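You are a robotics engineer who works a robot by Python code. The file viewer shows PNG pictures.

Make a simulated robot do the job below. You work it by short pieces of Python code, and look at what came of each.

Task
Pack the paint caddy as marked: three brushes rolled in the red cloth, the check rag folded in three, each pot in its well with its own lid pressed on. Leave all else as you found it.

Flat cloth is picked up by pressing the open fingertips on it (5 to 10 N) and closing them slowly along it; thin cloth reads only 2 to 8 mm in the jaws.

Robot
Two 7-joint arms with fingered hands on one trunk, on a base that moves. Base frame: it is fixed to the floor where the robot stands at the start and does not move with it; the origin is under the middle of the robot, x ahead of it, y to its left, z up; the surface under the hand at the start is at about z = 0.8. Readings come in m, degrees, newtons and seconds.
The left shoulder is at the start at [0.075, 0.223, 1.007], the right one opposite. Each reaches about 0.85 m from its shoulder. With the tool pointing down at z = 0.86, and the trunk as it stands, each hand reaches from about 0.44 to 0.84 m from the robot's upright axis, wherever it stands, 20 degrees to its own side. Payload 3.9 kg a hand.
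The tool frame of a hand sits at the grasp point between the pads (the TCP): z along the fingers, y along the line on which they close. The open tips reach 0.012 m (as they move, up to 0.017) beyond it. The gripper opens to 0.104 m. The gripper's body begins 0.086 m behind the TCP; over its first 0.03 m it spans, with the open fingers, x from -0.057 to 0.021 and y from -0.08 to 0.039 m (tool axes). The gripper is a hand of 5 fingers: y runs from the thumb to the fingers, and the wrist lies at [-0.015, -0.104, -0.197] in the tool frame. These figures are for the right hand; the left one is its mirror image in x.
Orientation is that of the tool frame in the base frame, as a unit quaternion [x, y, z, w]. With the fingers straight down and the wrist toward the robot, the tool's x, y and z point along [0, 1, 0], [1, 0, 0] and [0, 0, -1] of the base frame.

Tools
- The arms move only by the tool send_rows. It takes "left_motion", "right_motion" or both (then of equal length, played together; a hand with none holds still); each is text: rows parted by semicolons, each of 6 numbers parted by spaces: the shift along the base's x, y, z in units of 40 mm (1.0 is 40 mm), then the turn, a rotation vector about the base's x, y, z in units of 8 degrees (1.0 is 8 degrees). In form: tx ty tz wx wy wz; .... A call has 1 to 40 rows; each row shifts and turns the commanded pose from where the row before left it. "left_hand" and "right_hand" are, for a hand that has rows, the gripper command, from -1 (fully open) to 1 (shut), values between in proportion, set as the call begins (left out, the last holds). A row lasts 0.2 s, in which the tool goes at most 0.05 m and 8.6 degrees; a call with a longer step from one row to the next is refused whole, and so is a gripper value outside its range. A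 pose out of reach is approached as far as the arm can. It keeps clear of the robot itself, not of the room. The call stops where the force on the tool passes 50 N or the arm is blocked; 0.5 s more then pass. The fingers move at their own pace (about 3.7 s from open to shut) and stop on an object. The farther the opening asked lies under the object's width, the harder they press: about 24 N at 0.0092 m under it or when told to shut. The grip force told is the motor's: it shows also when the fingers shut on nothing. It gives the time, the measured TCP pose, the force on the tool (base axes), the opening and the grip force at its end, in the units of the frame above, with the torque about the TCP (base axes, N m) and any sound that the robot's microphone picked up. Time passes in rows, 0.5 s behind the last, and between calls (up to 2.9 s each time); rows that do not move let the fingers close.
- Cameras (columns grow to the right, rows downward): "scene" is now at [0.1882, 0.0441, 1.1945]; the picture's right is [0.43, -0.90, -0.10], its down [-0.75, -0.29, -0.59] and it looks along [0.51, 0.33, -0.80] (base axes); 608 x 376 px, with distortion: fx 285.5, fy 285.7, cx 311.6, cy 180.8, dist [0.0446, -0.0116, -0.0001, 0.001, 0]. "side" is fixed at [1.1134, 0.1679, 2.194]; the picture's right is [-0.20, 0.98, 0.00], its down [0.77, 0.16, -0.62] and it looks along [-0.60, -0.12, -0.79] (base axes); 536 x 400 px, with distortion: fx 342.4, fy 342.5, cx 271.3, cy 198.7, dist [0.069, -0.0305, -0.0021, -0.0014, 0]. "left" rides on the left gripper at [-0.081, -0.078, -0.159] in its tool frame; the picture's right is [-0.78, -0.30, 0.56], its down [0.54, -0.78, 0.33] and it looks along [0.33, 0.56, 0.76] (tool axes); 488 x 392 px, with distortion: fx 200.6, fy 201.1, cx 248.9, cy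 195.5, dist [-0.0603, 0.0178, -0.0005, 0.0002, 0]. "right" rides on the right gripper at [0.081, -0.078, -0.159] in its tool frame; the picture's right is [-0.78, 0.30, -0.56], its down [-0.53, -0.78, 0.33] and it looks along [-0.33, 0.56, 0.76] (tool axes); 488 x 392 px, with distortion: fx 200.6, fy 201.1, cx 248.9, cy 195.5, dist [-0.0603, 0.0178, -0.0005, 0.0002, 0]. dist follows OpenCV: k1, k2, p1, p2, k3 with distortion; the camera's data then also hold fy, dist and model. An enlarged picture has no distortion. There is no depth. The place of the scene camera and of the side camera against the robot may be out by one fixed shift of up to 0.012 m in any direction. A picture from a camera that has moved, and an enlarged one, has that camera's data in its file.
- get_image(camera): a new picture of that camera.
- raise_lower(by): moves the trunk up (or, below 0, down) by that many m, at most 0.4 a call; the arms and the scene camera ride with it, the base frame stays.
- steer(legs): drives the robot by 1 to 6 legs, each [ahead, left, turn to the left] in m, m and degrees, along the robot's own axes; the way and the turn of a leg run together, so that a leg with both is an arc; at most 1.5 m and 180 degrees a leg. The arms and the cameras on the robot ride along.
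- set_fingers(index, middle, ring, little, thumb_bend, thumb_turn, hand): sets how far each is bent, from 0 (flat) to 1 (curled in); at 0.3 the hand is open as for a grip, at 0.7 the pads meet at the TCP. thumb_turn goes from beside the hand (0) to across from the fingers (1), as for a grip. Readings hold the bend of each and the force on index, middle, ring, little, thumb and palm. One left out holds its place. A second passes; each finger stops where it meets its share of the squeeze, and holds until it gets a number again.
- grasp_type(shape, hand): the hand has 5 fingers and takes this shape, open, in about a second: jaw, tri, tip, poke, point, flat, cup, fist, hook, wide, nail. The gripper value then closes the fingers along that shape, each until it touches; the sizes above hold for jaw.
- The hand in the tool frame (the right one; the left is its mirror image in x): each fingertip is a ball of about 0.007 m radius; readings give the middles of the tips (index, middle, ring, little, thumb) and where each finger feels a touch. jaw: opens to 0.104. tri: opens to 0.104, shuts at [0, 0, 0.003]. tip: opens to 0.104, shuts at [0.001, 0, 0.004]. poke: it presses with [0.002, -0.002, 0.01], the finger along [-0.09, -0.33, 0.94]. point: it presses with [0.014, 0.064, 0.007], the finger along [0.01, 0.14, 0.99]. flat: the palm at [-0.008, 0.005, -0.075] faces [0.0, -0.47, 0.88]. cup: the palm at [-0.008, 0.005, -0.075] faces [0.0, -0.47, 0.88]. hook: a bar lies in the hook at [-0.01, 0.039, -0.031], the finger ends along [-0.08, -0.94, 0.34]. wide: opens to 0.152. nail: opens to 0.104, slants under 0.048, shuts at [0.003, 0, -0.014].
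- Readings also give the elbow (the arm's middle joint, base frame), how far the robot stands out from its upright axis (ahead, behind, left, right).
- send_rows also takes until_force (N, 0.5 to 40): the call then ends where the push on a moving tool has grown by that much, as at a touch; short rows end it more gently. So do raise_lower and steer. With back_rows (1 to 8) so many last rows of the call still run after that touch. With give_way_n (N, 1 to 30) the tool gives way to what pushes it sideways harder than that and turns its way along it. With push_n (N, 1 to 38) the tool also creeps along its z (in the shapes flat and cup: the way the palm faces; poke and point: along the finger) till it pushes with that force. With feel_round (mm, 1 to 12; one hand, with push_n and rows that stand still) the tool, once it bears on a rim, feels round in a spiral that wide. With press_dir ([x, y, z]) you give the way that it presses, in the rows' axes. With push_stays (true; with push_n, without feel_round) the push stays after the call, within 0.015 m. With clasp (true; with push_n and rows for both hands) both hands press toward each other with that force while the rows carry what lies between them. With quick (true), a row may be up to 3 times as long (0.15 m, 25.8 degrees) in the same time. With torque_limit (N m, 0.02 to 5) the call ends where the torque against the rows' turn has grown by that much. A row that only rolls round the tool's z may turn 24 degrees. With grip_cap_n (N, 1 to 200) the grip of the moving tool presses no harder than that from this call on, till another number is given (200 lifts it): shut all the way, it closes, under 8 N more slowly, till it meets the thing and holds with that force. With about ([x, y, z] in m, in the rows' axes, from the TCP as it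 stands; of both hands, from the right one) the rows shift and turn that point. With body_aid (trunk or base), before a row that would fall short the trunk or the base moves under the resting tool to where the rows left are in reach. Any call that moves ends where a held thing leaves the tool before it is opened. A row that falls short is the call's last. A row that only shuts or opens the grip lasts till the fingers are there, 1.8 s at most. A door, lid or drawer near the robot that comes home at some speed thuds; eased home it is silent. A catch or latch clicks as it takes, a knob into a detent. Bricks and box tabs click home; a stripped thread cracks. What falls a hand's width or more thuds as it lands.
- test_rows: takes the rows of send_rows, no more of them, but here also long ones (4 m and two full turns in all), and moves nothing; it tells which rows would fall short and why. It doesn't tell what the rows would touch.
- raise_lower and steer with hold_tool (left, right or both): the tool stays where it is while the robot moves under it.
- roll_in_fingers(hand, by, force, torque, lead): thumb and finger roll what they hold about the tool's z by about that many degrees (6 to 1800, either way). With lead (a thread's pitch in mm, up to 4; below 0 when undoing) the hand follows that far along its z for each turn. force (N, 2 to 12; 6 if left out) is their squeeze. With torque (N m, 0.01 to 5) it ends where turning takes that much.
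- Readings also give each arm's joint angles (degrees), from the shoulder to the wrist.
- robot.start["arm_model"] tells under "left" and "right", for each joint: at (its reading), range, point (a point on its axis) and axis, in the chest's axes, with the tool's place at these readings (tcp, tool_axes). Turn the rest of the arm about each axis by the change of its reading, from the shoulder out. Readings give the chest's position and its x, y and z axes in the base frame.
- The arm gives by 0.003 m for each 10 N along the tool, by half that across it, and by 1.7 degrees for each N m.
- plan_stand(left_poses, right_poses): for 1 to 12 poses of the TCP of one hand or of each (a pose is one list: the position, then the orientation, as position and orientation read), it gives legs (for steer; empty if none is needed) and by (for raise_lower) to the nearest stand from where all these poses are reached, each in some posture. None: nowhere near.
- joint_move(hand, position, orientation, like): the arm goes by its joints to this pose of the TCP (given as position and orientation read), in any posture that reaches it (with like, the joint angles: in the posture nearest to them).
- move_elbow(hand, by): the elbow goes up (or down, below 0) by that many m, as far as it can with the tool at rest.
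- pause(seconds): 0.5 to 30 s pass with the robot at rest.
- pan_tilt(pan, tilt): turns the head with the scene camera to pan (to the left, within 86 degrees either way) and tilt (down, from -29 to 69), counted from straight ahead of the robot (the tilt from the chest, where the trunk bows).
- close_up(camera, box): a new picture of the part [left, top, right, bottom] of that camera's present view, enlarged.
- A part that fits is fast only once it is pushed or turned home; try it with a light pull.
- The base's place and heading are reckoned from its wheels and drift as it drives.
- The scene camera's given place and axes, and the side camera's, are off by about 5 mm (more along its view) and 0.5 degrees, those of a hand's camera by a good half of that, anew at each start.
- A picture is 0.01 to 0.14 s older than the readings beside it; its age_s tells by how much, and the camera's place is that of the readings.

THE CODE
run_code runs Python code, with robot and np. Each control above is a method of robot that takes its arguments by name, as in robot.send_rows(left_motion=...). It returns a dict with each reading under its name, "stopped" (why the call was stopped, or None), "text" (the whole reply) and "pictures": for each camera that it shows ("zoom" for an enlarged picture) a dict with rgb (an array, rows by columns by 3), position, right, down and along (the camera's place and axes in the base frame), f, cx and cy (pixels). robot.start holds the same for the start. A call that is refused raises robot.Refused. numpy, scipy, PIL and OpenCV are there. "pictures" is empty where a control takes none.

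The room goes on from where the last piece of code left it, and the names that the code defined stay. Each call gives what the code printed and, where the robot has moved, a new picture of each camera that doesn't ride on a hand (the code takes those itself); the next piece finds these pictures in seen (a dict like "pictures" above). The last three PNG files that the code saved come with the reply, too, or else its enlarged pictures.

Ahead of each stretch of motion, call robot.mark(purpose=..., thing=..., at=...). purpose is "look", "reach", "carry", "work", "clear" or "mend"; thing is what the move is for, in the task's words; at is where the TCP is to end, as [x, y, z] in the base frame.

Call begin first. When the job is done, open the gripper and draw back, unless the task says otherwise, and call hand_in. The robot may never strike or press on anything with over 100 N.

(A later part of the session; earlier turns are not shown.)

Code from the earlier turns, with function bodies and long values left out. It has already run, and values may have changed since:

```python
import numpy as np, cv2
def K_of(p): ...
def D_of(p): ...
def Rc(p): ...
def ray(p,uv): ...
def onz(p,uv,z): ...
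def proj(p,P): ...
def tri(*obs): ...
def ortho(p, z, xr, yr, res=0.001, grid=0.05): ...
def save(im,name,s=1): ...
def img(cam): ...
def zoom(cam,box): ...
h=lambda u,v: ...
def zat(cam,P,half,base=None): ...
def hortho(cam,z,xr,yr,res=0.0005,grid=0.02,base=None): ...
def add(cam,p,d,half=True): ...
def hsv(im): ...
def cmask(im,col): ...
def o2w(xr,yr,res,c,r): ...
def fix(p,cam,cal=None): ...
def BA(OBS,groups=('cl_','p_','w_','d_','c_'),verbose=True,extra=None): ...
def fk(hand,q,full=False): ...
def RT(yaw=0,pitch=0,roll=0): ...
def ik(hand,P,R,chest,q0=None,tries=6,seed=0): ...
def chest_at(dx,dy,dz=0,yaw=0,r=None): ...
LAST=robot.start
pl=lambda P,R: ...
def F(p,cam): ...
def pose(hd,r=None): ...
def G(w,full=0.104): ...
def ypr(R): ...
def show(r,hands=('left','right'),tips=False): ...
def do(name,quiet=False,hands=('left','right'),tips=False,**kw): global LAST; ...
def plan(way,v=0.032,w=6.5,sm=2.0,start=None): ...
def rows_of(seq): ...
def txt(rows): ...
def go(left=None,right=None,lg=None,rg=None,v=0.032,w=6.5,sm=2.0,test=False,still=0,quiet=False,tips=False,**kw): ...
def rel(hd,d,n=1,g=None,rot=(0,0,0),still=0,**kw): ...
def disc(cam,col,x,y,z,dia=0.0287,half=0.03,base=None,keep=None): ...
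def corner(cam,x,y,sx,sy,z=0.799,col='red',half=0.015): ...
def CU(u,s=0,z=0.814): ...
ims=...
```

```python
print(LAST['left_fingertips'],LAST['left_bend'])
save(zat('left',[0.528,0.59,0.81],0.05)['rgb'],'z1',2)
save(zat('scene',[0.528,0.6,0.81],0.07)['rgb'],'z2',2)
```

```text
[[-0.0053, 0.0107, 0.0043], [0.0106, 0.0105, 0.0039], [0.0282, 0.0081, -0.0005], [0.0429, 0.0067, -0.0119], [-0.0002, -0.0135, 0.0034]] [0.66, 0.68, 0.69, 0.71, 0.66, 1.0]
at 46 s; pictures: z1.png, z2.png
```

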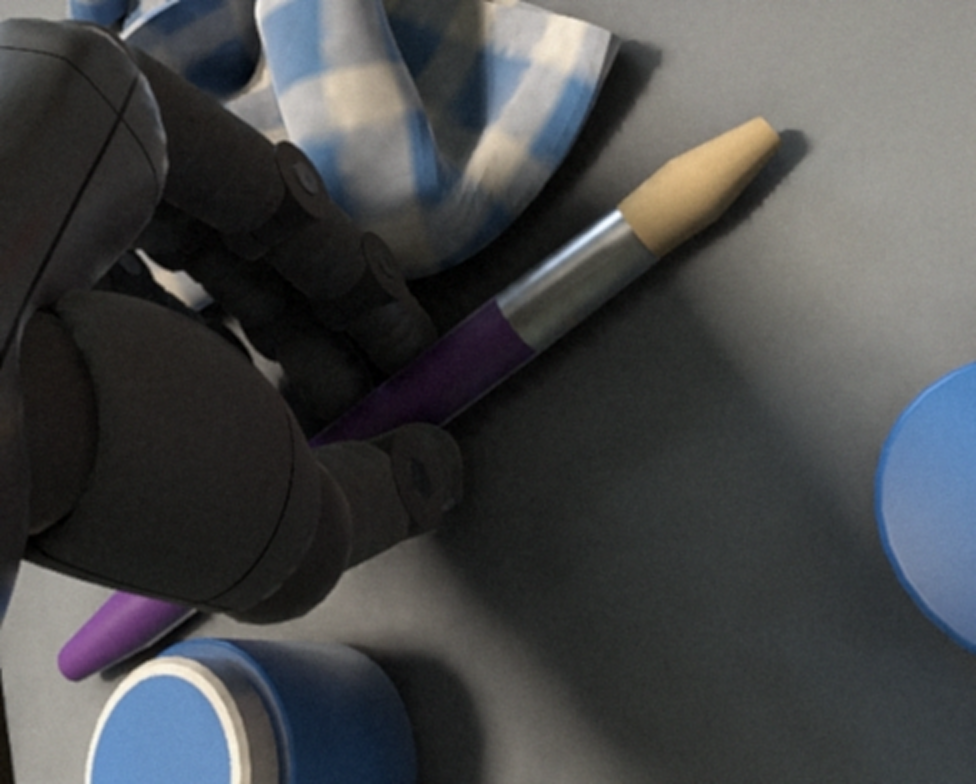

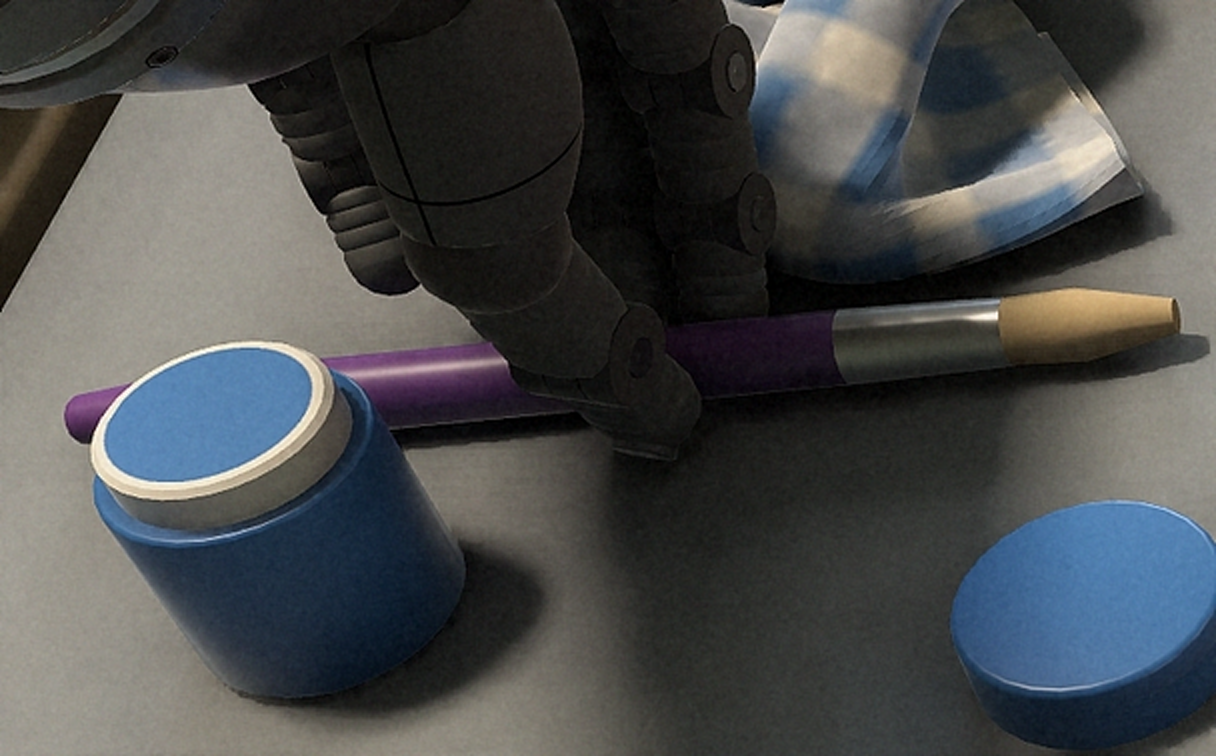

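```python
robot.mark(purpose='carry',thing='purple brush onto the red cloth',at=CU(0.121).tolist())
go(left=[((0.527,0.599,0.875),None),(CU(0.125,0.02,0.875),RT(-0.5)),(CU(0.122,-0.006,0.845),None),(CU(0.122,-0.006,0.823),None)],v=[0.02,0.032,0.02,0.015],lg=G(0.003))
go(left=[(CU(0.122,-0.006,0.811),None)],v=0.003,sm=0.5,until_force=1.5)
save(np.hstack([img('left')['rgb'],img('right')['rgb']]),'h',1.4)
ims=[ortho(F(zat(c,[[.39,.22,.8],[.49,.44,.8]],.003),c),0.807,(0.39,0.49),(0.22,0.44),0.00025,0.01) for c in ('left','side')]
save(np.vstack(ims),'o1')
```

```text
t 50.7 stopped: None | base [-0.0906, 0.3283, 0.2] chest z 1.0147
  left [0.4684 0.329  0.822 ] [-1.  -0.1 -0.2] F [-0.2, 0.0, -0.3] open 0.0069 grip 9.9 ff [5.9, 2.8, 0.9, 0.0, 9.7, 0.0] q [98, 19, -82, 102, 50, -90, 78]
  note: ["left joints allow a turn about the tool's z of: [160.0, -120.0]"]
t 52.4 stopped: stopped in row 5 (left hand): the force on the tool changed by as much as was asked; the commanded pose now lies on the row's line, as far along as the tool got | base [-0.0906, 0.3283, 0.2] chest z 1.0147
  left [0.4678 0.328  0.8131] [-1.  -0.1 -0.2] F [-0.4, -0.1, 1.1] open 0.0064 grip 7.0 ff [5.3, 1.9, 1.0, 0.0, 8.7, 0.0] q [97, 19, -82, 102, 49, -90, 79]
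  note: ["left joints allow a turn about the tool's z of: [160.0, -130.0]", "stopped in row 5 (left hand): the force on the tool changed by as much as was asked; the commanded pose now lies on the row's line, as far along as the tool got"]
at 52 s; pictures: scene, side, h.png, o1.png
```

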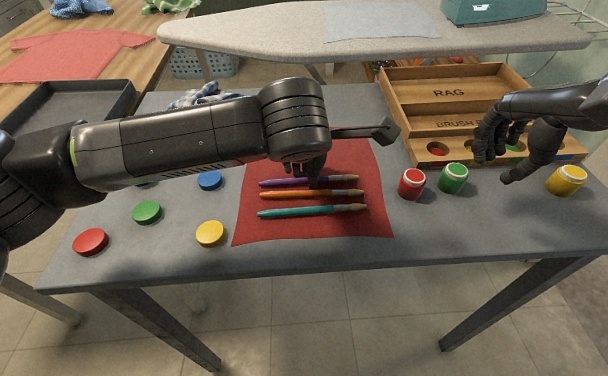

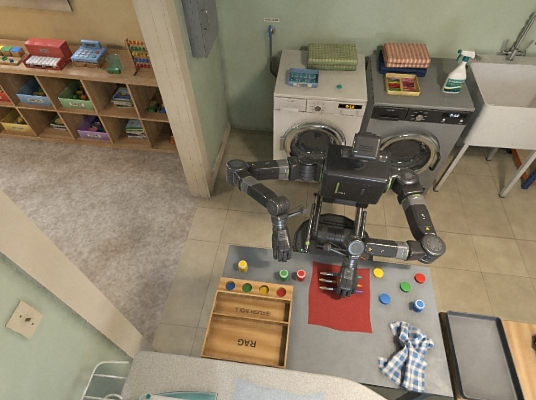

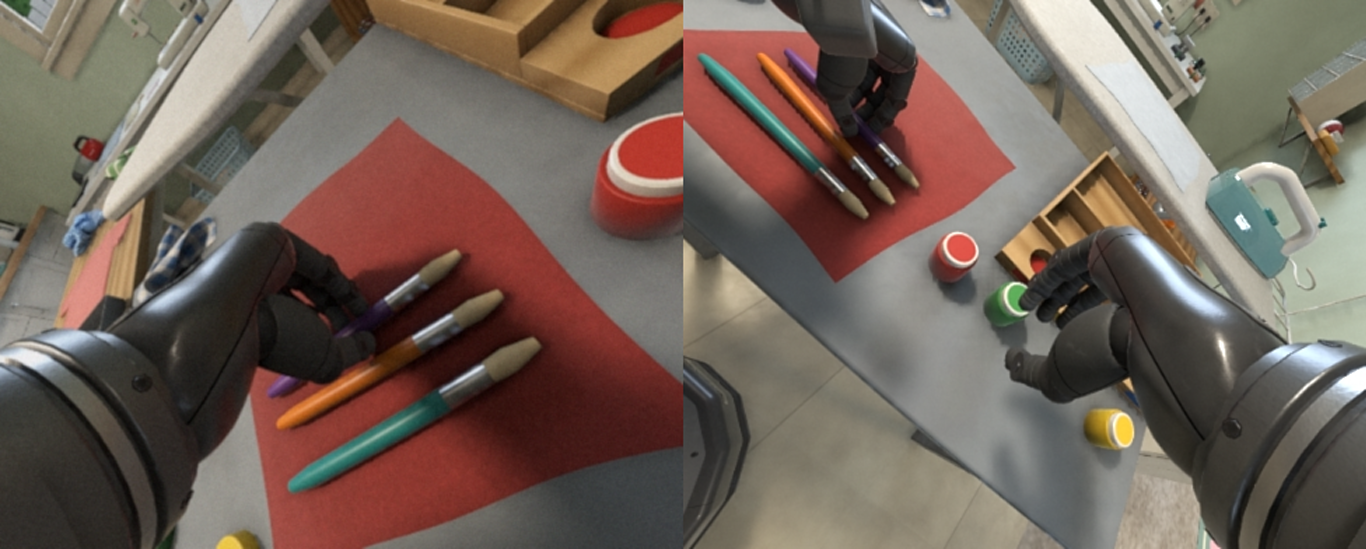

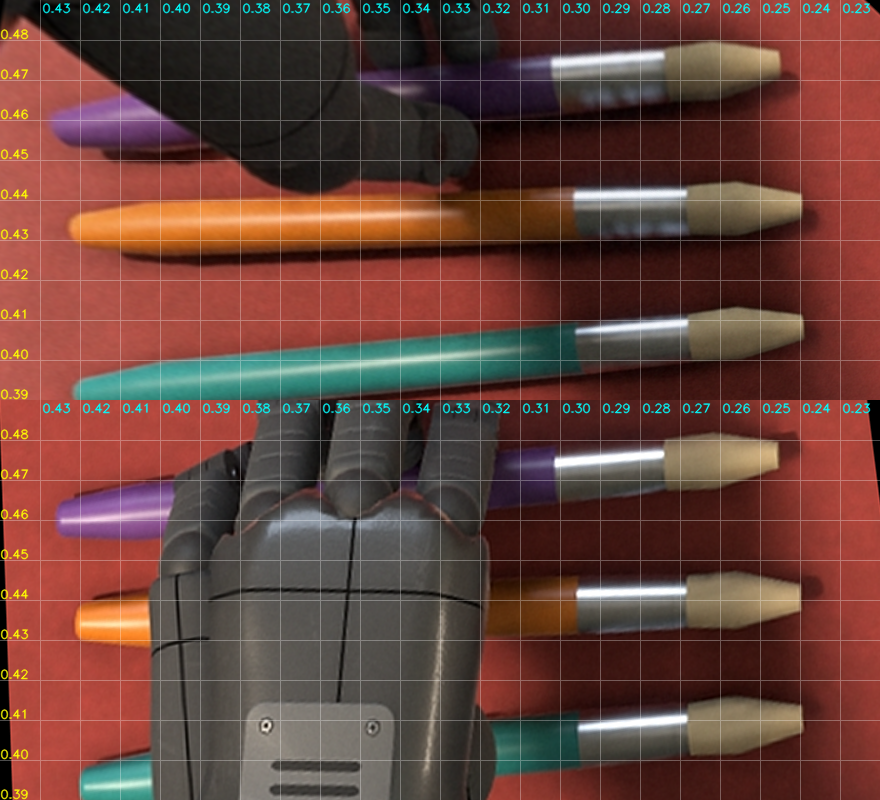

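```python
rel('left',(0,-0.004,0.001),n=1,rot=(0,0,-1.5),quiet=True)
robot.mark(purpose='clear',thing='purple brush',at=CU(0.12,0,0.86).tolist())
rel('left',(0.0015,0,0.0005),n=2,g=G(0.022),quiet=True)
robot.mark(purpose='reach',thing='front edge of the red cloth',at=CU(0.022,0.1,0.812).tolist())
wl=[(CU(0.122,-0.005,0.86),None),(CU(0.03,0.10,0.875),RT(-6,1.5)),(CU(0.02,0.102,0.845),None)]
wr=[((0.395,0.10,0.91),None),(CU(0.03,-0.102,0.885),RT(13,1.5)),(CU(0.024,-0.102,0.845),None)]
t=go(left=wl+[(CU(0.02,0.102,0.81),None),(CU(0.06,0.102,0.88),None),(CU(0.16,0.102,0.83),None)],right=wr+[(CU(0.024,-0.102,0.81),None),(CU(0.06,-0.102,0.88),None),(CU(0.16,-0.102,0.83),None)],test=True)
```

```text
17 rows: every row is in reach
left fingertips at the last pose, as now bent (base frame): [[0.517, 0.43, 0.825], [0.519, 0.447, 0.825], [0.522, 0.463, 0.828], [0.525, 0.479, 0.841], [0.481, 0.44, 0.826]]
right fingertips at the last pose, as now bent (base frame): [[0.53, 0.245, 0.826], [0.534, 0.229, 0.826], [0.538, 0.214, 0.83], [0.544, 0.199, 0.842], [0.491, 0.23, 0.828]]
at 55 s; pictures: scene, side
```

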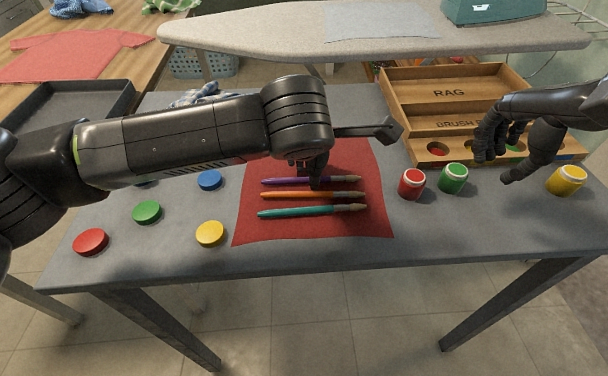

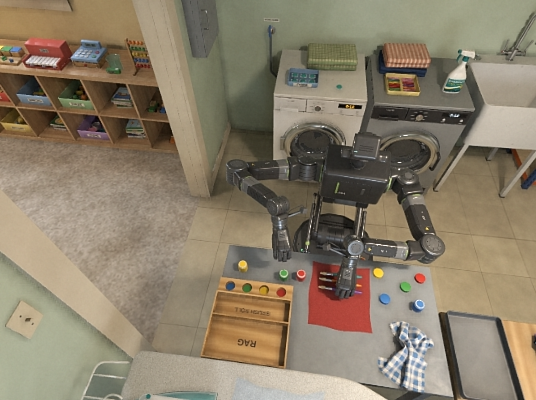

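```python
go(left=wl[:1],v=0.018,quiet=True)
go(left=wl[1:],right=wr[1:],v=[0.03,0.018],lg=G(0.03),rg=G(0.03))
def views(xr,yr,z,cams=('scene','side','left','right'),res=0.0005,grid=0.02,name='o1',cols=2):
    ims=[ortho(F(zat(c,[[x,y,z] for x in xr for y in yr],.003),c),z,xr,yr,res,grid) for c in cams]
    while len(ims)%cols: ims.append(np.zeros_like(ims[0]))
    save(np.vstack([np.hstack(ims[i:i+cols]) for i in range(0,len(ims),cols)]),name)
def hands(s=1.4): save(np.hstack([img('left')['rgb'],img('right')['rgb']]),'h',s)
hands(); views((0.31,0.50),(0.17,0.50),0.801)
```

```text
t 59.3 stopped: None | base [-0.0906, 0.3283, 0.2] chest z 1.014
  left [0.3604 0.4296 0.8446] [-6.2  1.6 -0.2] F [0.0, 0.2, -0.1] open 0.0316 grip 0.0 ff [0.0, 0.0, 0.0, 0.0, 0.0, 0.0] q [98, 41, -75, 132, 59, -95, 79]
  right [0.3757 0.2278 0.8453] [13.1  1.5  0.1] F [0.1, -0.1, 0.2] open 0.03 grip 0.0 ff [0.0, 0.0, 0.0, 0.0, 0.0, 0.0] q [116, 44, -96, 129, -115, 76, -104]
  note: ["left joints allow a turn about the tool's z of: [240.0, -130.0]", "right joints allow a turn about the tool's z of: [310.0, -40.0]"]
at 59 s; pictures: scene, side, h.png, o1.png
```

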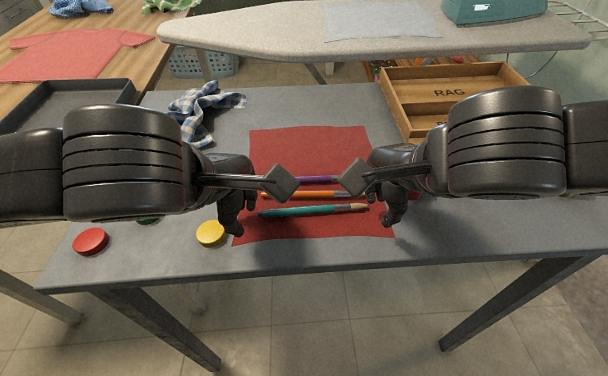

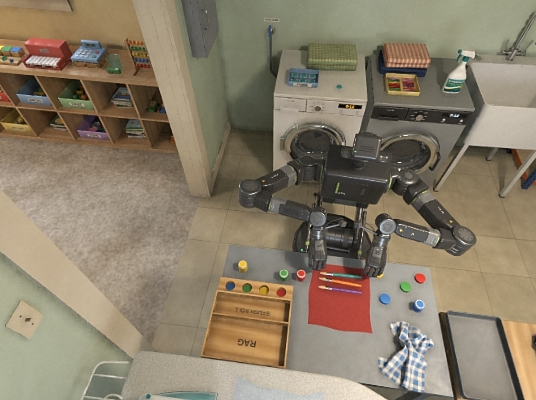

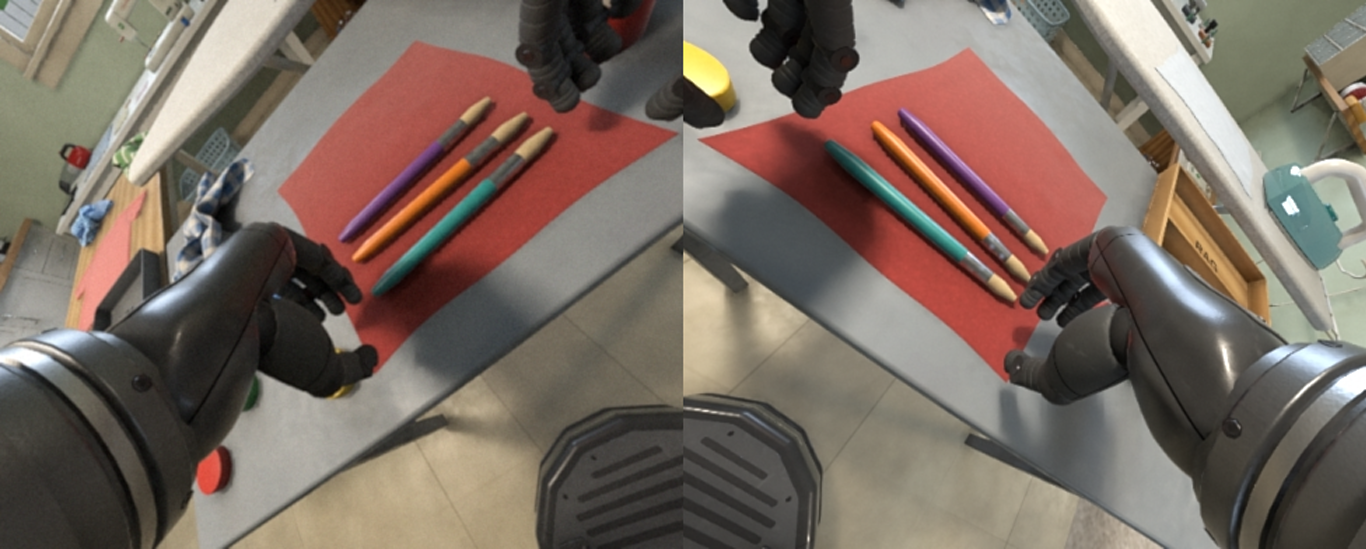

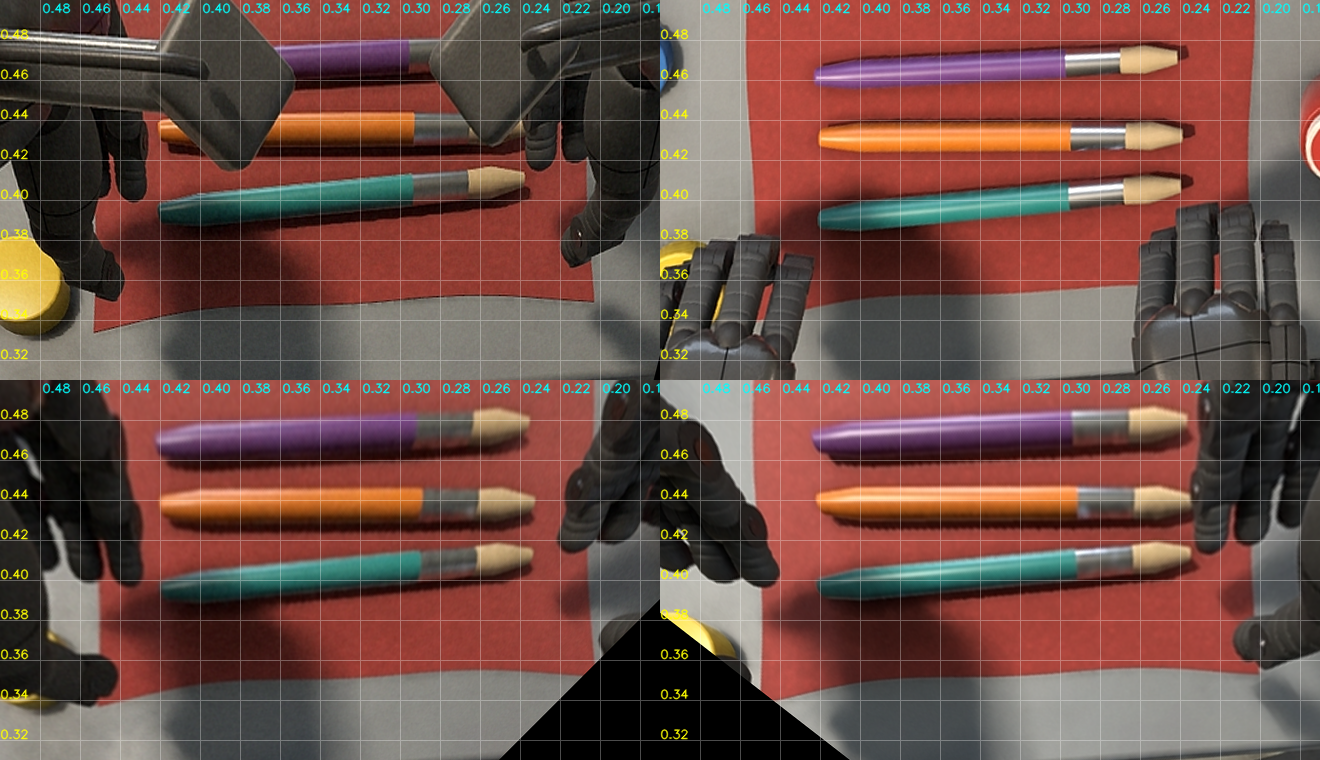

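```python
go(left=[((0.360,0.4335,0.815),RT(-6,1.5))],right=[((0.374,0.224,0.815),RT(10,1.5))],v=0.012,sm=1,quiet=True)
Z='0 0 0 0 0 0'
do('send_rows',left_motion=';'.join([Z]*3),right_motion=';'.join([Z]*3),push_n=6)
do('send_rows',left_motion=';'.join([Z]*5),right_motion=';'.join([Z]*5),push_n=6,left_hand=1,right_hand=1,grip_cap_n=20,tips=True)
hands()
pl_,pr_=pose('left')[0],pose('right')[0]
save(np.hstack([zat('left',pr_,0.04)['rgb'],zat('right',pl_,0.04)['rgb']]),'z1',1.3)
save(np.hstack([zat('left',pl_,0.04)['rgb'],zat('right',pr_,0.04)['rgb']]),'z2',1.3)
```

```text
t 61.6 stopped: None | base [-0.0906, 0.3283, 0.2] chest z 1.0143
  left [0.3605 0.4336 0.8119] [-6.   0.7  0.2] F [1.0, 0.4, 8.5] open 0.0318 grip 0.1 ff [0.4, 0.0, 0.0, 0.1, 0.0, 0.0] q [94, 42, -78, 133, 52, -93, 80]
  right [0.3752 0.2237 0.8121] [9.8 0.7 0.1] F [0.4, -1.1, 7.4] open 0.0309 grip 0.0 ff [0.0, 0.0, 0.1, 0.1, 0.0, 0.0] q [112, 44, -98, 130, -123, 77, -98]
  note: ["left joints allow a turn about the tool's z of: [240.0, -90.0]", "right joints allow a turn about the tool's z of: [310.0, -50.0]"]
t 65.0 stopped: None | base [-0.0906, 0.3283, 0.2] chest z 1.0141
  left [0.3599 0.4342 0.8124] [-6.2  1.1  0.2] F [-0.4, 0.6, 4.5] open 0.0 grip 19.7 ff [0.0, 0.1, 0.0, 0.1, 0.1, 0.0] q [94, 42, -78, 133, 53, -93, 80]
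    tips [[-0.007, 0.0036, 0.0045], [0.0094, -0.0013, 0.0037], [0.0272, 0.0003, -0.0001], [0.0437, 0.0013, -0.013], [-0.0012, -0.0019, 0.0019]] [0.69, 0.72, 0.72, 0.72, 0.7, 1.0]
  right [0.3745 0.2238 0.8129] [ 9.8  1.1 -0.3] F [0.4, -0.6, 6.1] open 0.0 grip 19.8 ff [0.0, 0.0, 0.0, 0.0, 0.1, 0.0] q [112, 44, -98, 130, -122, 78, -98]
    tips [[0.007, 0.003, 0.0042], [-0.0103, 0.0048, 0.0035], [-0.0278, -0.0008, 0.0002], [-0.0428, 0.0031, -0.0125], [0.0011, -0.0055, 0.0041]] [0.7, 0.7, 0.72, 0.72, 0.7, 1.0]
  note: ["left joints allow a turn about the tool's z of: [240.0, -90.0]", "right joints allow a turn about the tool's z of: [310.0, -50.0]"]
at 68 s; pictures: scene, side, h.png, z1.png, z2.png
```

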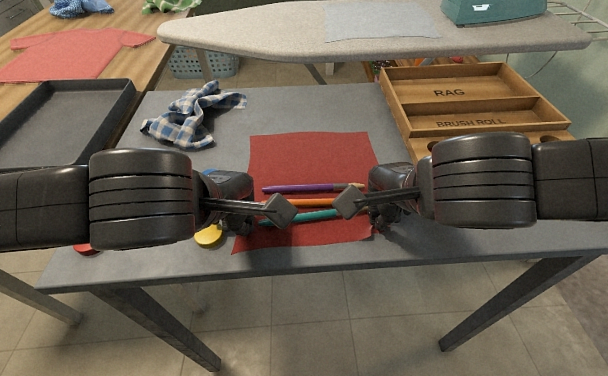

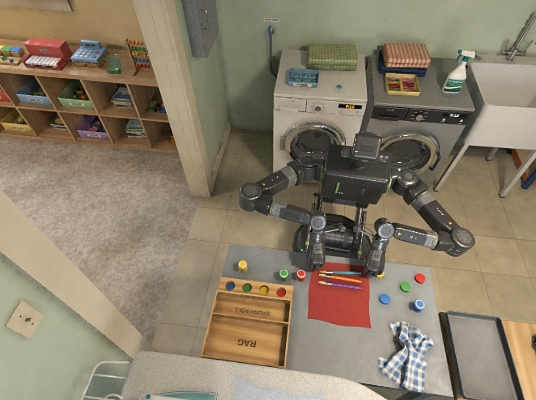

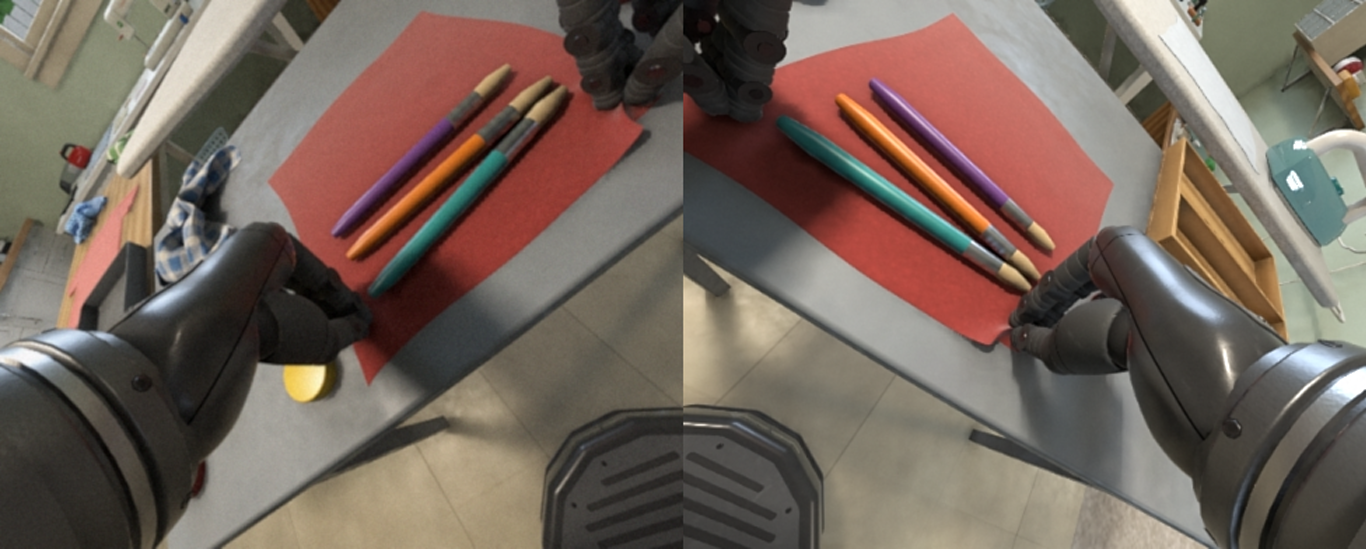

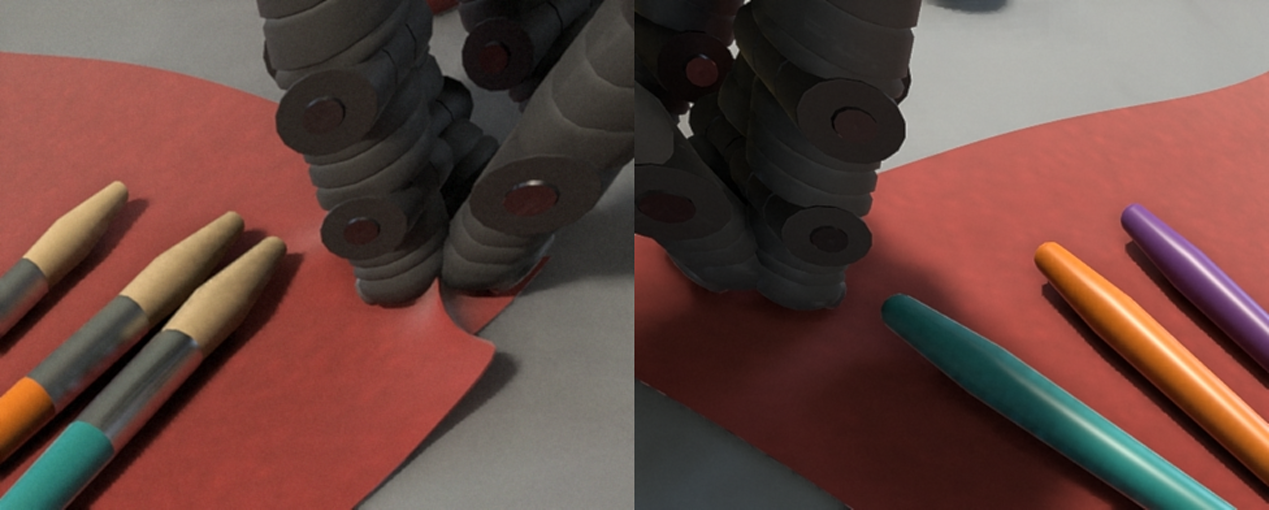

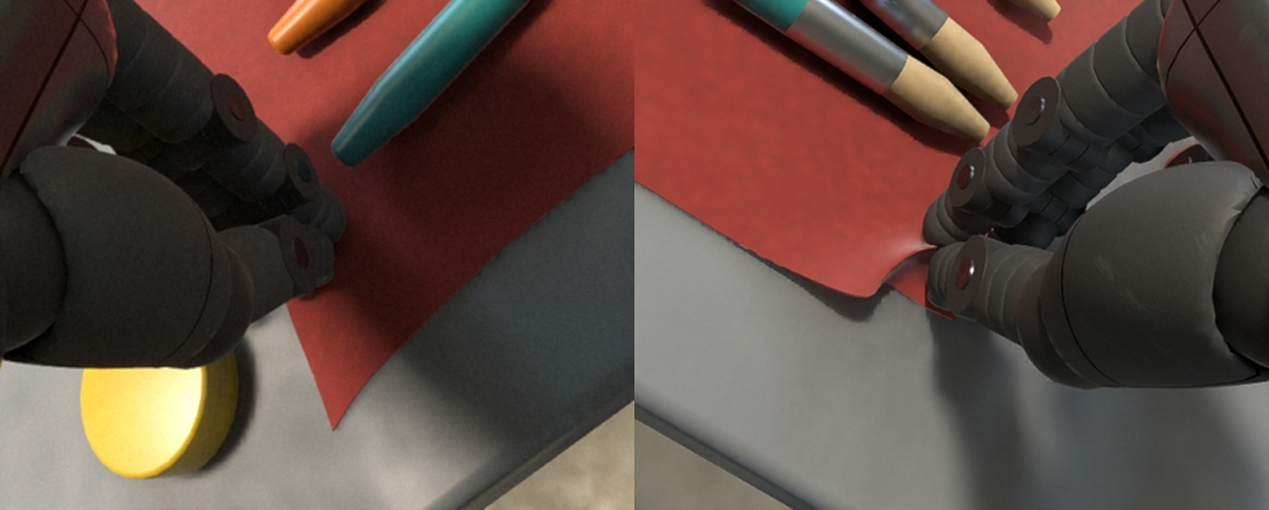

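```python
views((0.29,0.48),(0.17,0.50),0.801)
print(LAST['text'])
```

```text
time_s: 65.0
left_position: [0.3599, 0.4342, 0.8124]
left_orientation: [0.744, 0.668, -0.005, -0.008]
left_contact_force: [-0.4, 0.6, 4.5]
left_mean force: [-0.26, 0.21, 4.71]
left_wrist_torque: [-0.05, -0.04, 0.01]
left_opening: 0.0
left_grasp_force: 19.7
left_shape: jaw
left_bend: [0.69, 0.72, 0.72, 0.72, 0.7, 1.0]
left_finger forces: [0.0, 0.1, 0.0, 0.1, 0.1, 0.0]
left_fingertips: [[-0.007, 0.0036, 0.0045], [0.0094, -0.0013, 0.0037], [0.0272, 0.0003, -0.0001], [0.0437, 0.0013, -0.013], [-0.0012, -0.0019, 0.0019]]
left_joint angles: [93.8, 42.4, -78.3, 132.8, 52.7, -93.3, 79.5]
left_elbow: [0.237, 0.758, 0.968]
right_position: [0.3745, 0.2238, 0.8129]
right_orientation: [0.644, 0.765, -0.009, -0.004]
right_contact_force: [0.4, -0.6, 6.1]
right_mean force: [0.26, -0.41, 6.26]
right_wrist_torque: [0.0, -0.02, 0.03]
right_opening: 0.0
right_grasp_force: 19.8
right_shape: jaw
right_bend: [0.7, 0.7, 0.72, 0.72, 0.7, 1.0]
right_finger forces: [0.0, 0.0, 0.0, 0.0, 0.1, 0.0]
right_fingertips: [[0.007, 0.003, 0.0042], [-0.0103, 0.0048, 0.0035], [-0.0278, -0.0008, 0.0002], [-0.0428, 0.0031, -0.0125], [0.0011, -0.0055, 0.0041]]
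right_joint angles: [112.2, 43.5, -98.2, 129.9, -122.1, 77.5, -98.2]
right_elbow: [0.235, -0.106, 1.042]
left joints allow a turn about the tool's z of: [240.0, -90.0]
right joints allow a turn about the tool's z of: [310.0, -50.0]
trunk travel left (down, up): [-0.137, 0.255]
robot x, y, heading: [-0.0906, 0.3283, 0.2]
stands out: [0.51, 0.44, 0.5, 0.5]
chest position: [-0.0521, 0.3281, 1.0141]
chest axes: [[0.973, 0.0013, -0.2306], [-0.0014, 1.0, -0.0001], [0.2306, 0.0004, 0.973]]
head pan, tilt: [-0.1, 35.0]
at 72 s; pictures: o1.png
```

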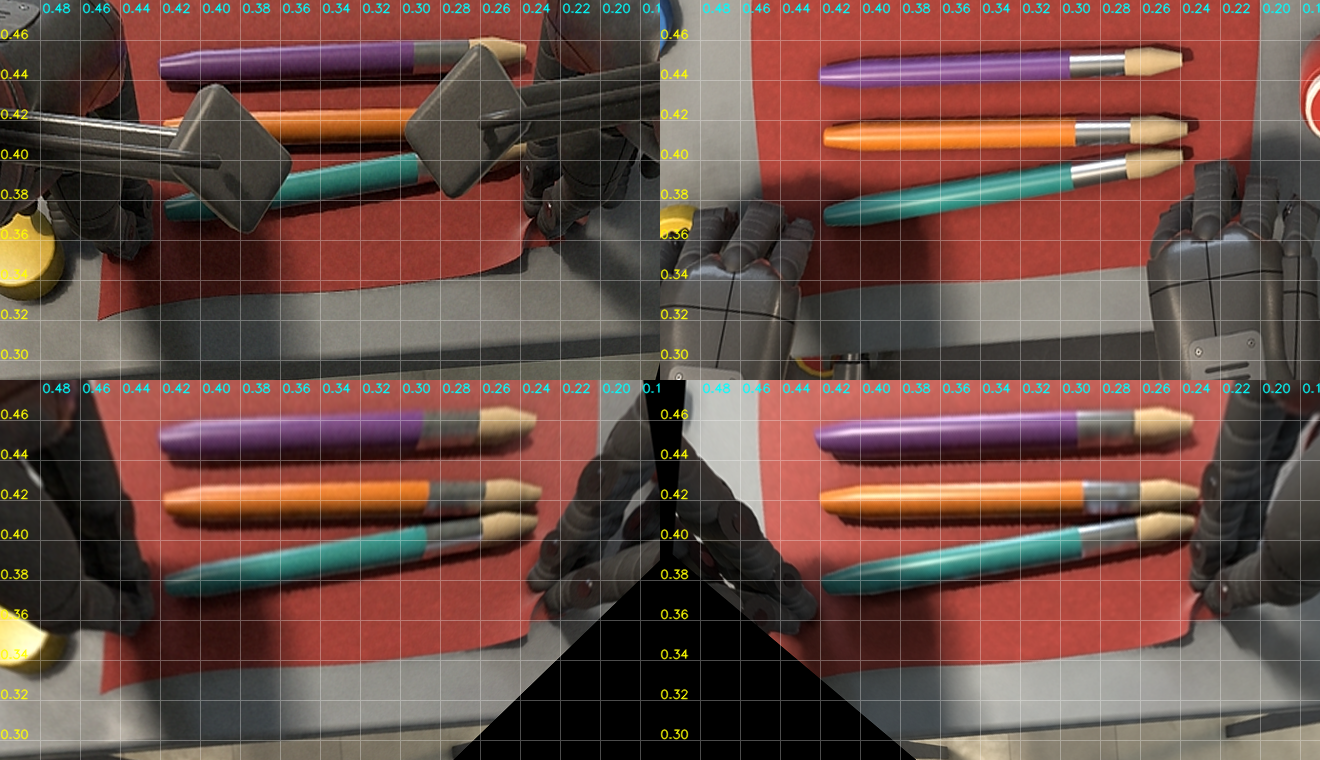

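```python
robot.mark(purpose='mend',thing='left front corner of the red cloth',at=[0.353,0.435,0.812])
rel('left',(0,0,0.007),n=1,quiet=True)
go(left=[((0.353,0.4345,0.82),RT(-6,0))],lg=G(0.03),v=0.003,sm=1,still=2,quiet=True)
go(left=[((0.353,0.4345,0.8135),RT(-6,0))],v=0.006,sm=0.5,quiet=True)
r=do('send_rows',left_motion=';'.join([Z]*3),push_n=7,hands=['left'],tips=True); print(r['left_wrist_torque'])
r=do('send_rows',left_motion=';'.join([Z]*5),push_n=7,left_hand=1,tips=True); print(r['left_wrist_torque'])
pl_,pr_=pose('left')[0],pose('right')[0]
save(np.hstack([zat('left',pr_,0.04)['rgb'],zat('right',pl_,0.04)['rgb']]),'z1',1.3)
save(np.hstack([zat('left',pl_,0.04)['rgb'],zat('right',pr_,0.04)['rgb']]),'z2',1.3)
```

```text
t 75.9 stopped: None | base [-0.0906, 0.3283, 0.2] chest z 1.0142
  left [0.3532 0.4343 0.8119] [-5.8 -0.  -0.3] F [-0.9, 0.1, 8.3] open 0.0309 grip 0.0 ff [0.0, 0.1, 0.0, 0.0, 5.8, 0.1] q [93, 43, -78, 135, 51, -94, 81]
    tips [[-0.0061, 0.022, 0.0033], [0.0113, 0.022, 0.0042], [0.0281, 0.0226, 0.0002], [0.0431, 0.0241, -0.0134], [-0.0001, -0.0231, 0.0024]] [0.59, 0.59, 0.58, 0.59, 0.59, 1.0]
  note: ["left joints allow a turn about the tool's z of: [240.0, -90.0]"]
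[0.0, 0.16, 0.01]
t 78.6 stopped: None | base [-0.0906, 0.3283, 0.2] chest z 1.0142
  left [0.3531 0.4339 0.8123] [-5.9 -0.2 -0.3] F [-1.2, -1.4, 7.9] open 0.0 grip 19.9 ff [0.1, 0.0, 0.0, 0.0, 5.0, 0.0] q [93, 43, -78, 135, 51, -94, 81]
    tips [[-0.0065, 0.0047, 0.005], [0.0111, 0.0026, 0.0038], [0.0287, 0.0004, 0.0011], [0.0422, 0.0014, -0.0131], [-0.0005, -0.0058, 0.0041]] [0.68, 0.71, 0.71, 0.72, 0.7, 1.0]
  right [0.3743 0.2239 0.8129] [ 9.8  1.1 -0.2] F [0.3, 0.0, 6.0] open 0.0 grip 20.7 ff [0.0, 0.0, 0.1, 0.1, 0.0, 0.0] q [112, 44, -98, 130, -122, 77, -98]
    tips [[0.0074, 0.0036, 0.0039], [-0.0093, 0.005, 0.0038], [-0.0278, -0.0008, 0.0002], [-0.0428, 0.0031, -0.0125], [0.0011, -0.0055, 0.0041]] [0.7, 0.7, 0.72, 0.72, 0.7, 1.0]
  note: ["left joints allow a turn about the tool's z of: [240.0, -90.0]"]
[-0.01, 0.04, 0.03]
at 79 s; pictures: scene, side, z1.png, z2.png
```

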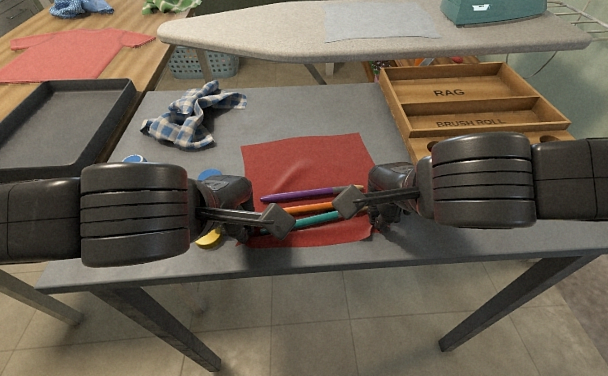

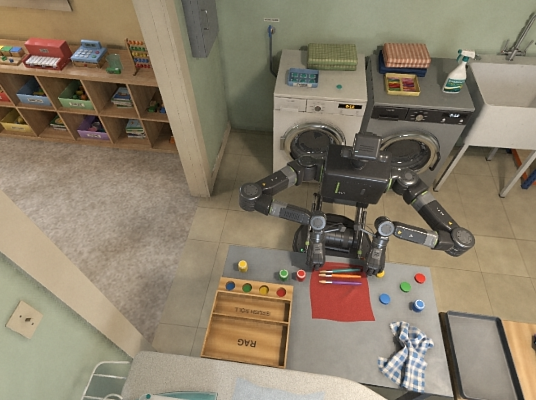

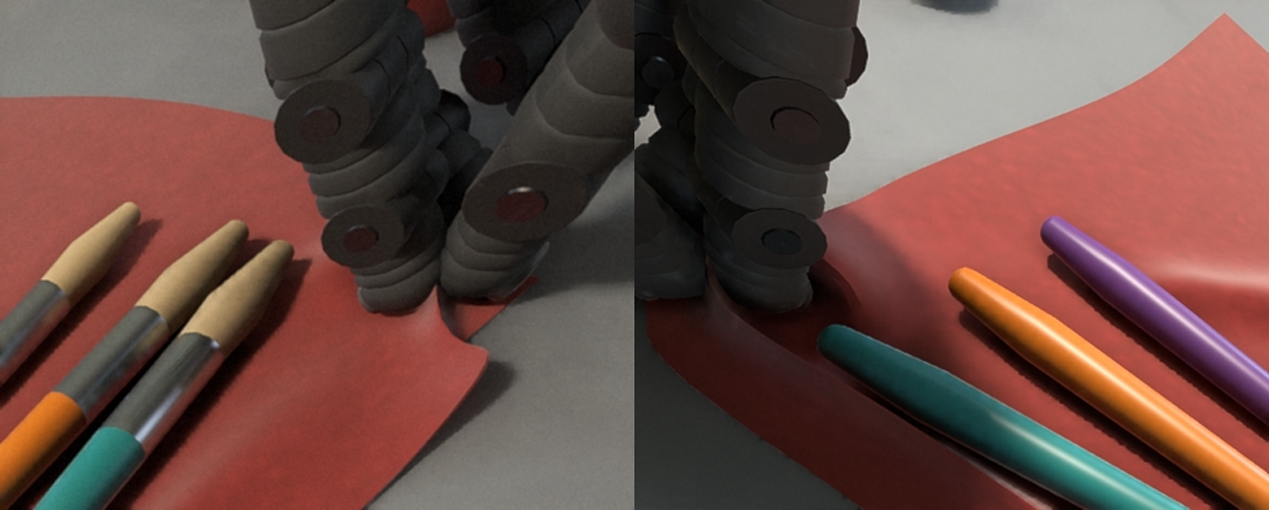

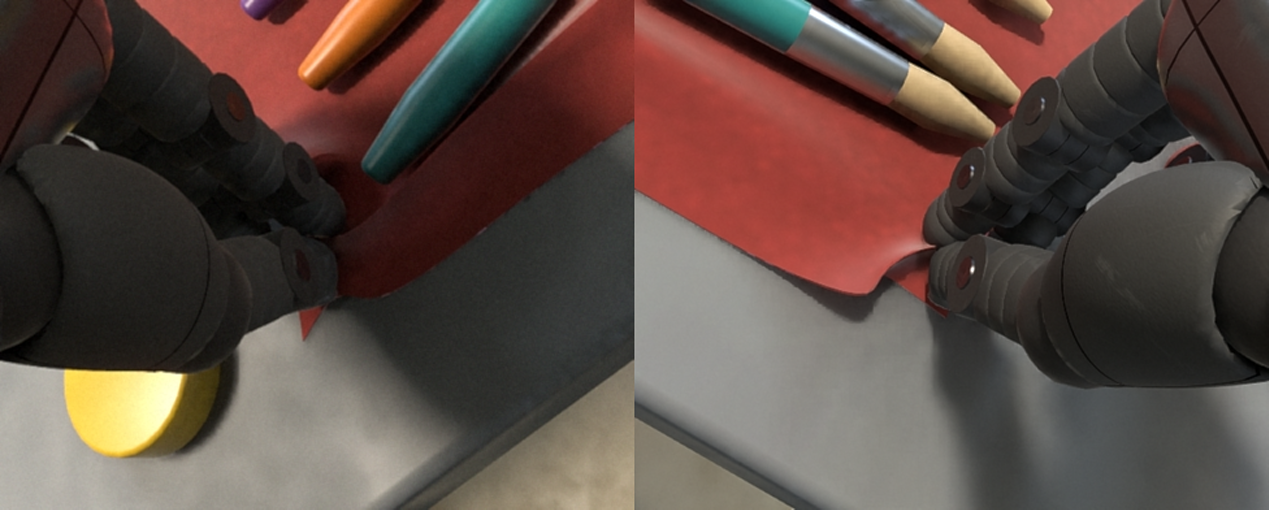

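```python
robot.mark(purpose='work',thing='fold the red cloth over the brushes',at=[0.50,0.44,0.83])
go(left=[((0.362,0.436,0.842),None)],right=[((0.382,0.223,0.842),None)],v=0.008,sm=1)
hands(); views((0.30,0.64),(0.16,0.52),0.803,res=0.0007)
```

```text
t 80.7 stopped: None | base [-0.0906, 0.3283, 0.2] chest z 1.014
  left [0.3625 0.4366 0.8389] [-5.9 -0.  -0.2] F [0.1, -1.2, -0.2] open 0.0 grip 20.4 ff [0.0, 0.0, 0.0, 0.1, 0.1, 0.1] q [96, 43, -75, 133, 56, -95, 79]
  right [0.3818 0.2225 0.8385] [ 9.9  1.4 -0.1] F [-0.2, 1.0, -0.1] open 0.0 grip 20.2 ff [0.0, 0.0, 0.1, 0.0, 0.1, 0.1] q [115, 44, -96, 128, -117, 78, -101]
  note: ["left joints allow a turn about the tool's z of: [240.0, -130.0]", "right joints allow a turn about the tool's z of: [310.0, -50.0]"]
at 81 s; pictures: scene, side, h.png, o1.png
```

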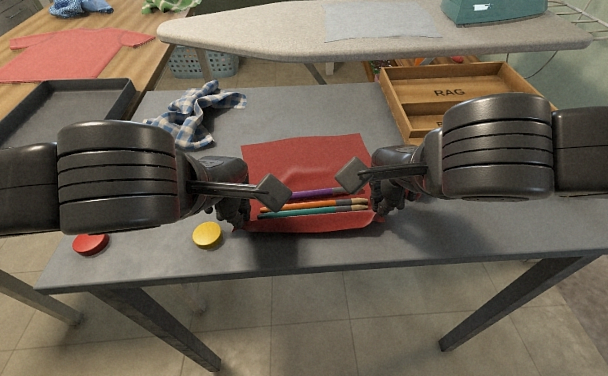

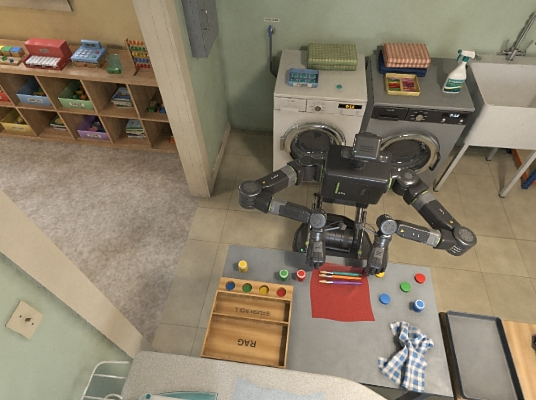

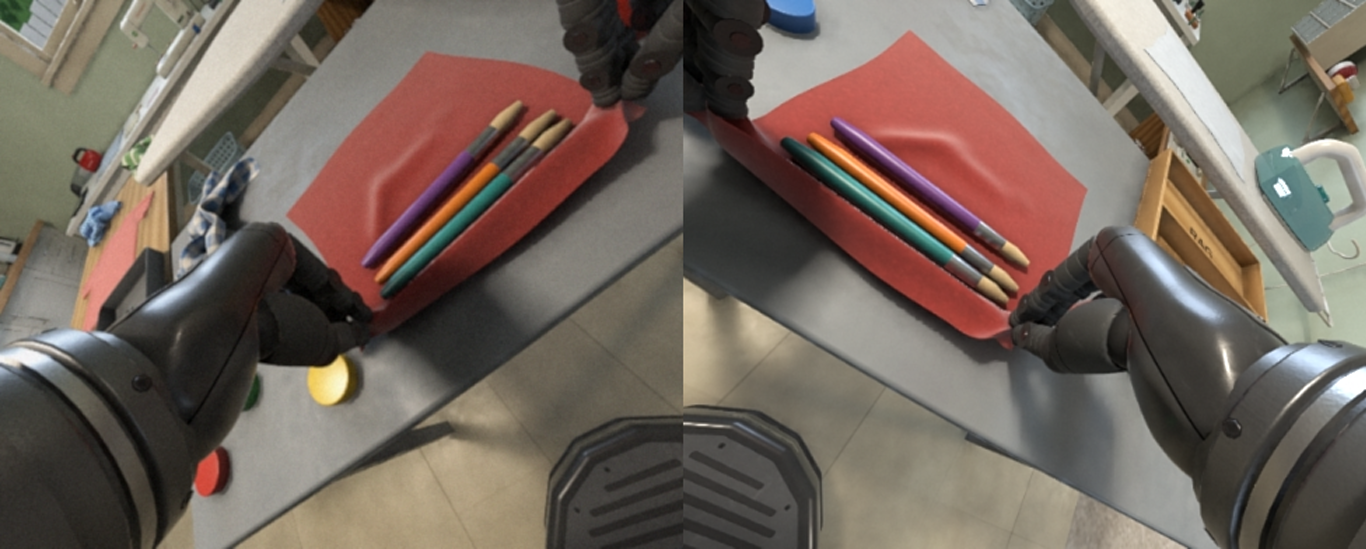

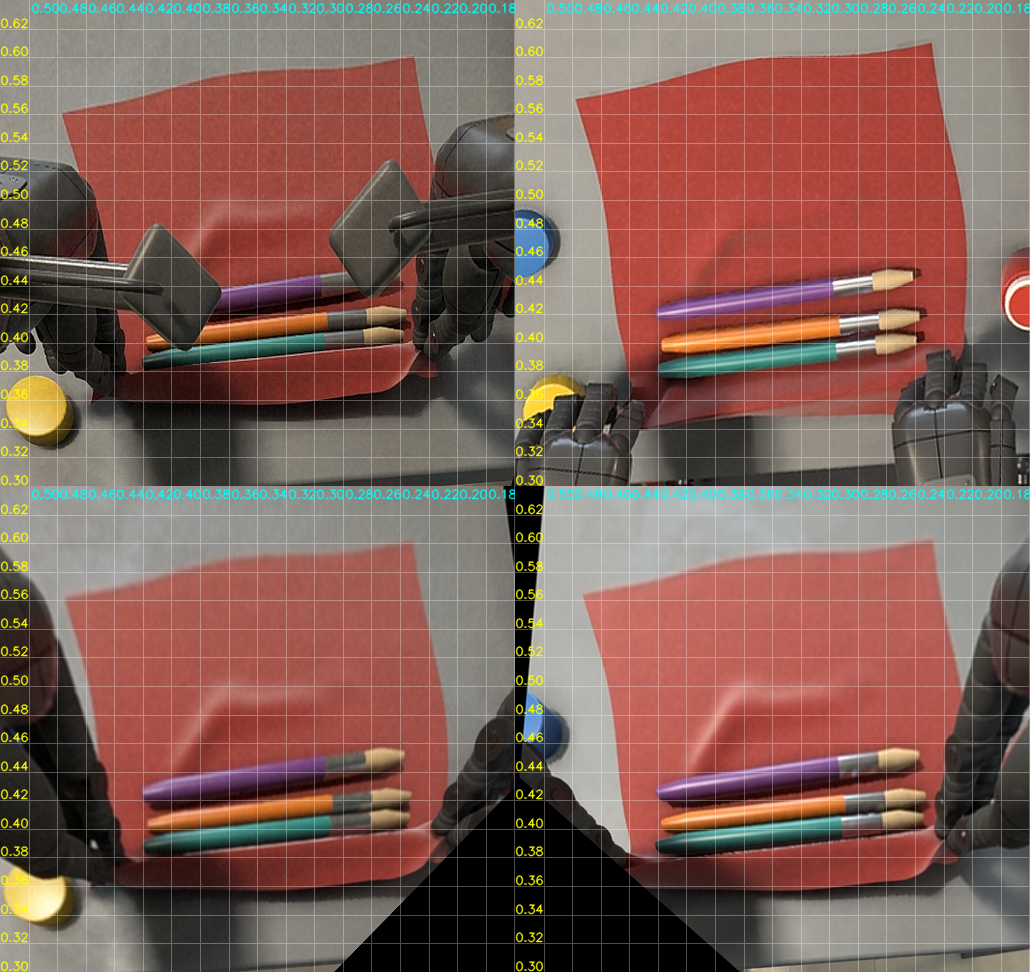

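```python
ax=np.array([np.cos(np.radians(7.5)),np.sin(np.radians(7.5)),0]); UP=np.array([0,0,1.])
L0,R0=pose('left')[0],pose('right')[0]
L0=L0+[-0.002,-0.001,0];R0=R0+[0.002,0.0005,0]
go(left=[(L0+ax*0.03+UP*0.012,RT(-6,5)),(L0+ax*0.085+UP*0.006,RT(-6,12))],right=[(R0+ax*0.03+UP*0.012,RT(10,6)),(R0+ax*0.085+UP*0.006,RT(10,13))],v=0.009,sm=1.5)
hands(); views((0.32,0.66),(0.16,0.52),0.806,res=0.0007)
```

```text
t 83.6 stopped: None | base [-0.0906, 0.3283, 0.2] chest z 1.0149
  left [0.445  0.4465 0.8447] [-6.  11.9 -0.2] F [0.2, -0.9, 0.0] open 0.0 grip 19.8 ff [0.1, 0.0, 0.0, 0.0, 0.0, 0.1] q [98, 37, -74, 106, 68, -92, 60]
  right [0.4674 0.2344 0.8448] [10.3 13.   0. ] F [0.0, 0.4, 0.1] open 0.0 grip 19.6 ff [0.0, 0.0, 0.0, 0.0, 0.0, 0.0] q [114, 33, -94, 99, -101, 77, -123]
  note: ["left joints allow a turn about the tool's z of: [140.0, -130.0]", "right joints allow a turn about the tool's z of: [120.0, -30.0]"]
at 84 s; pictures: scene, side, h.png, o1.png
```

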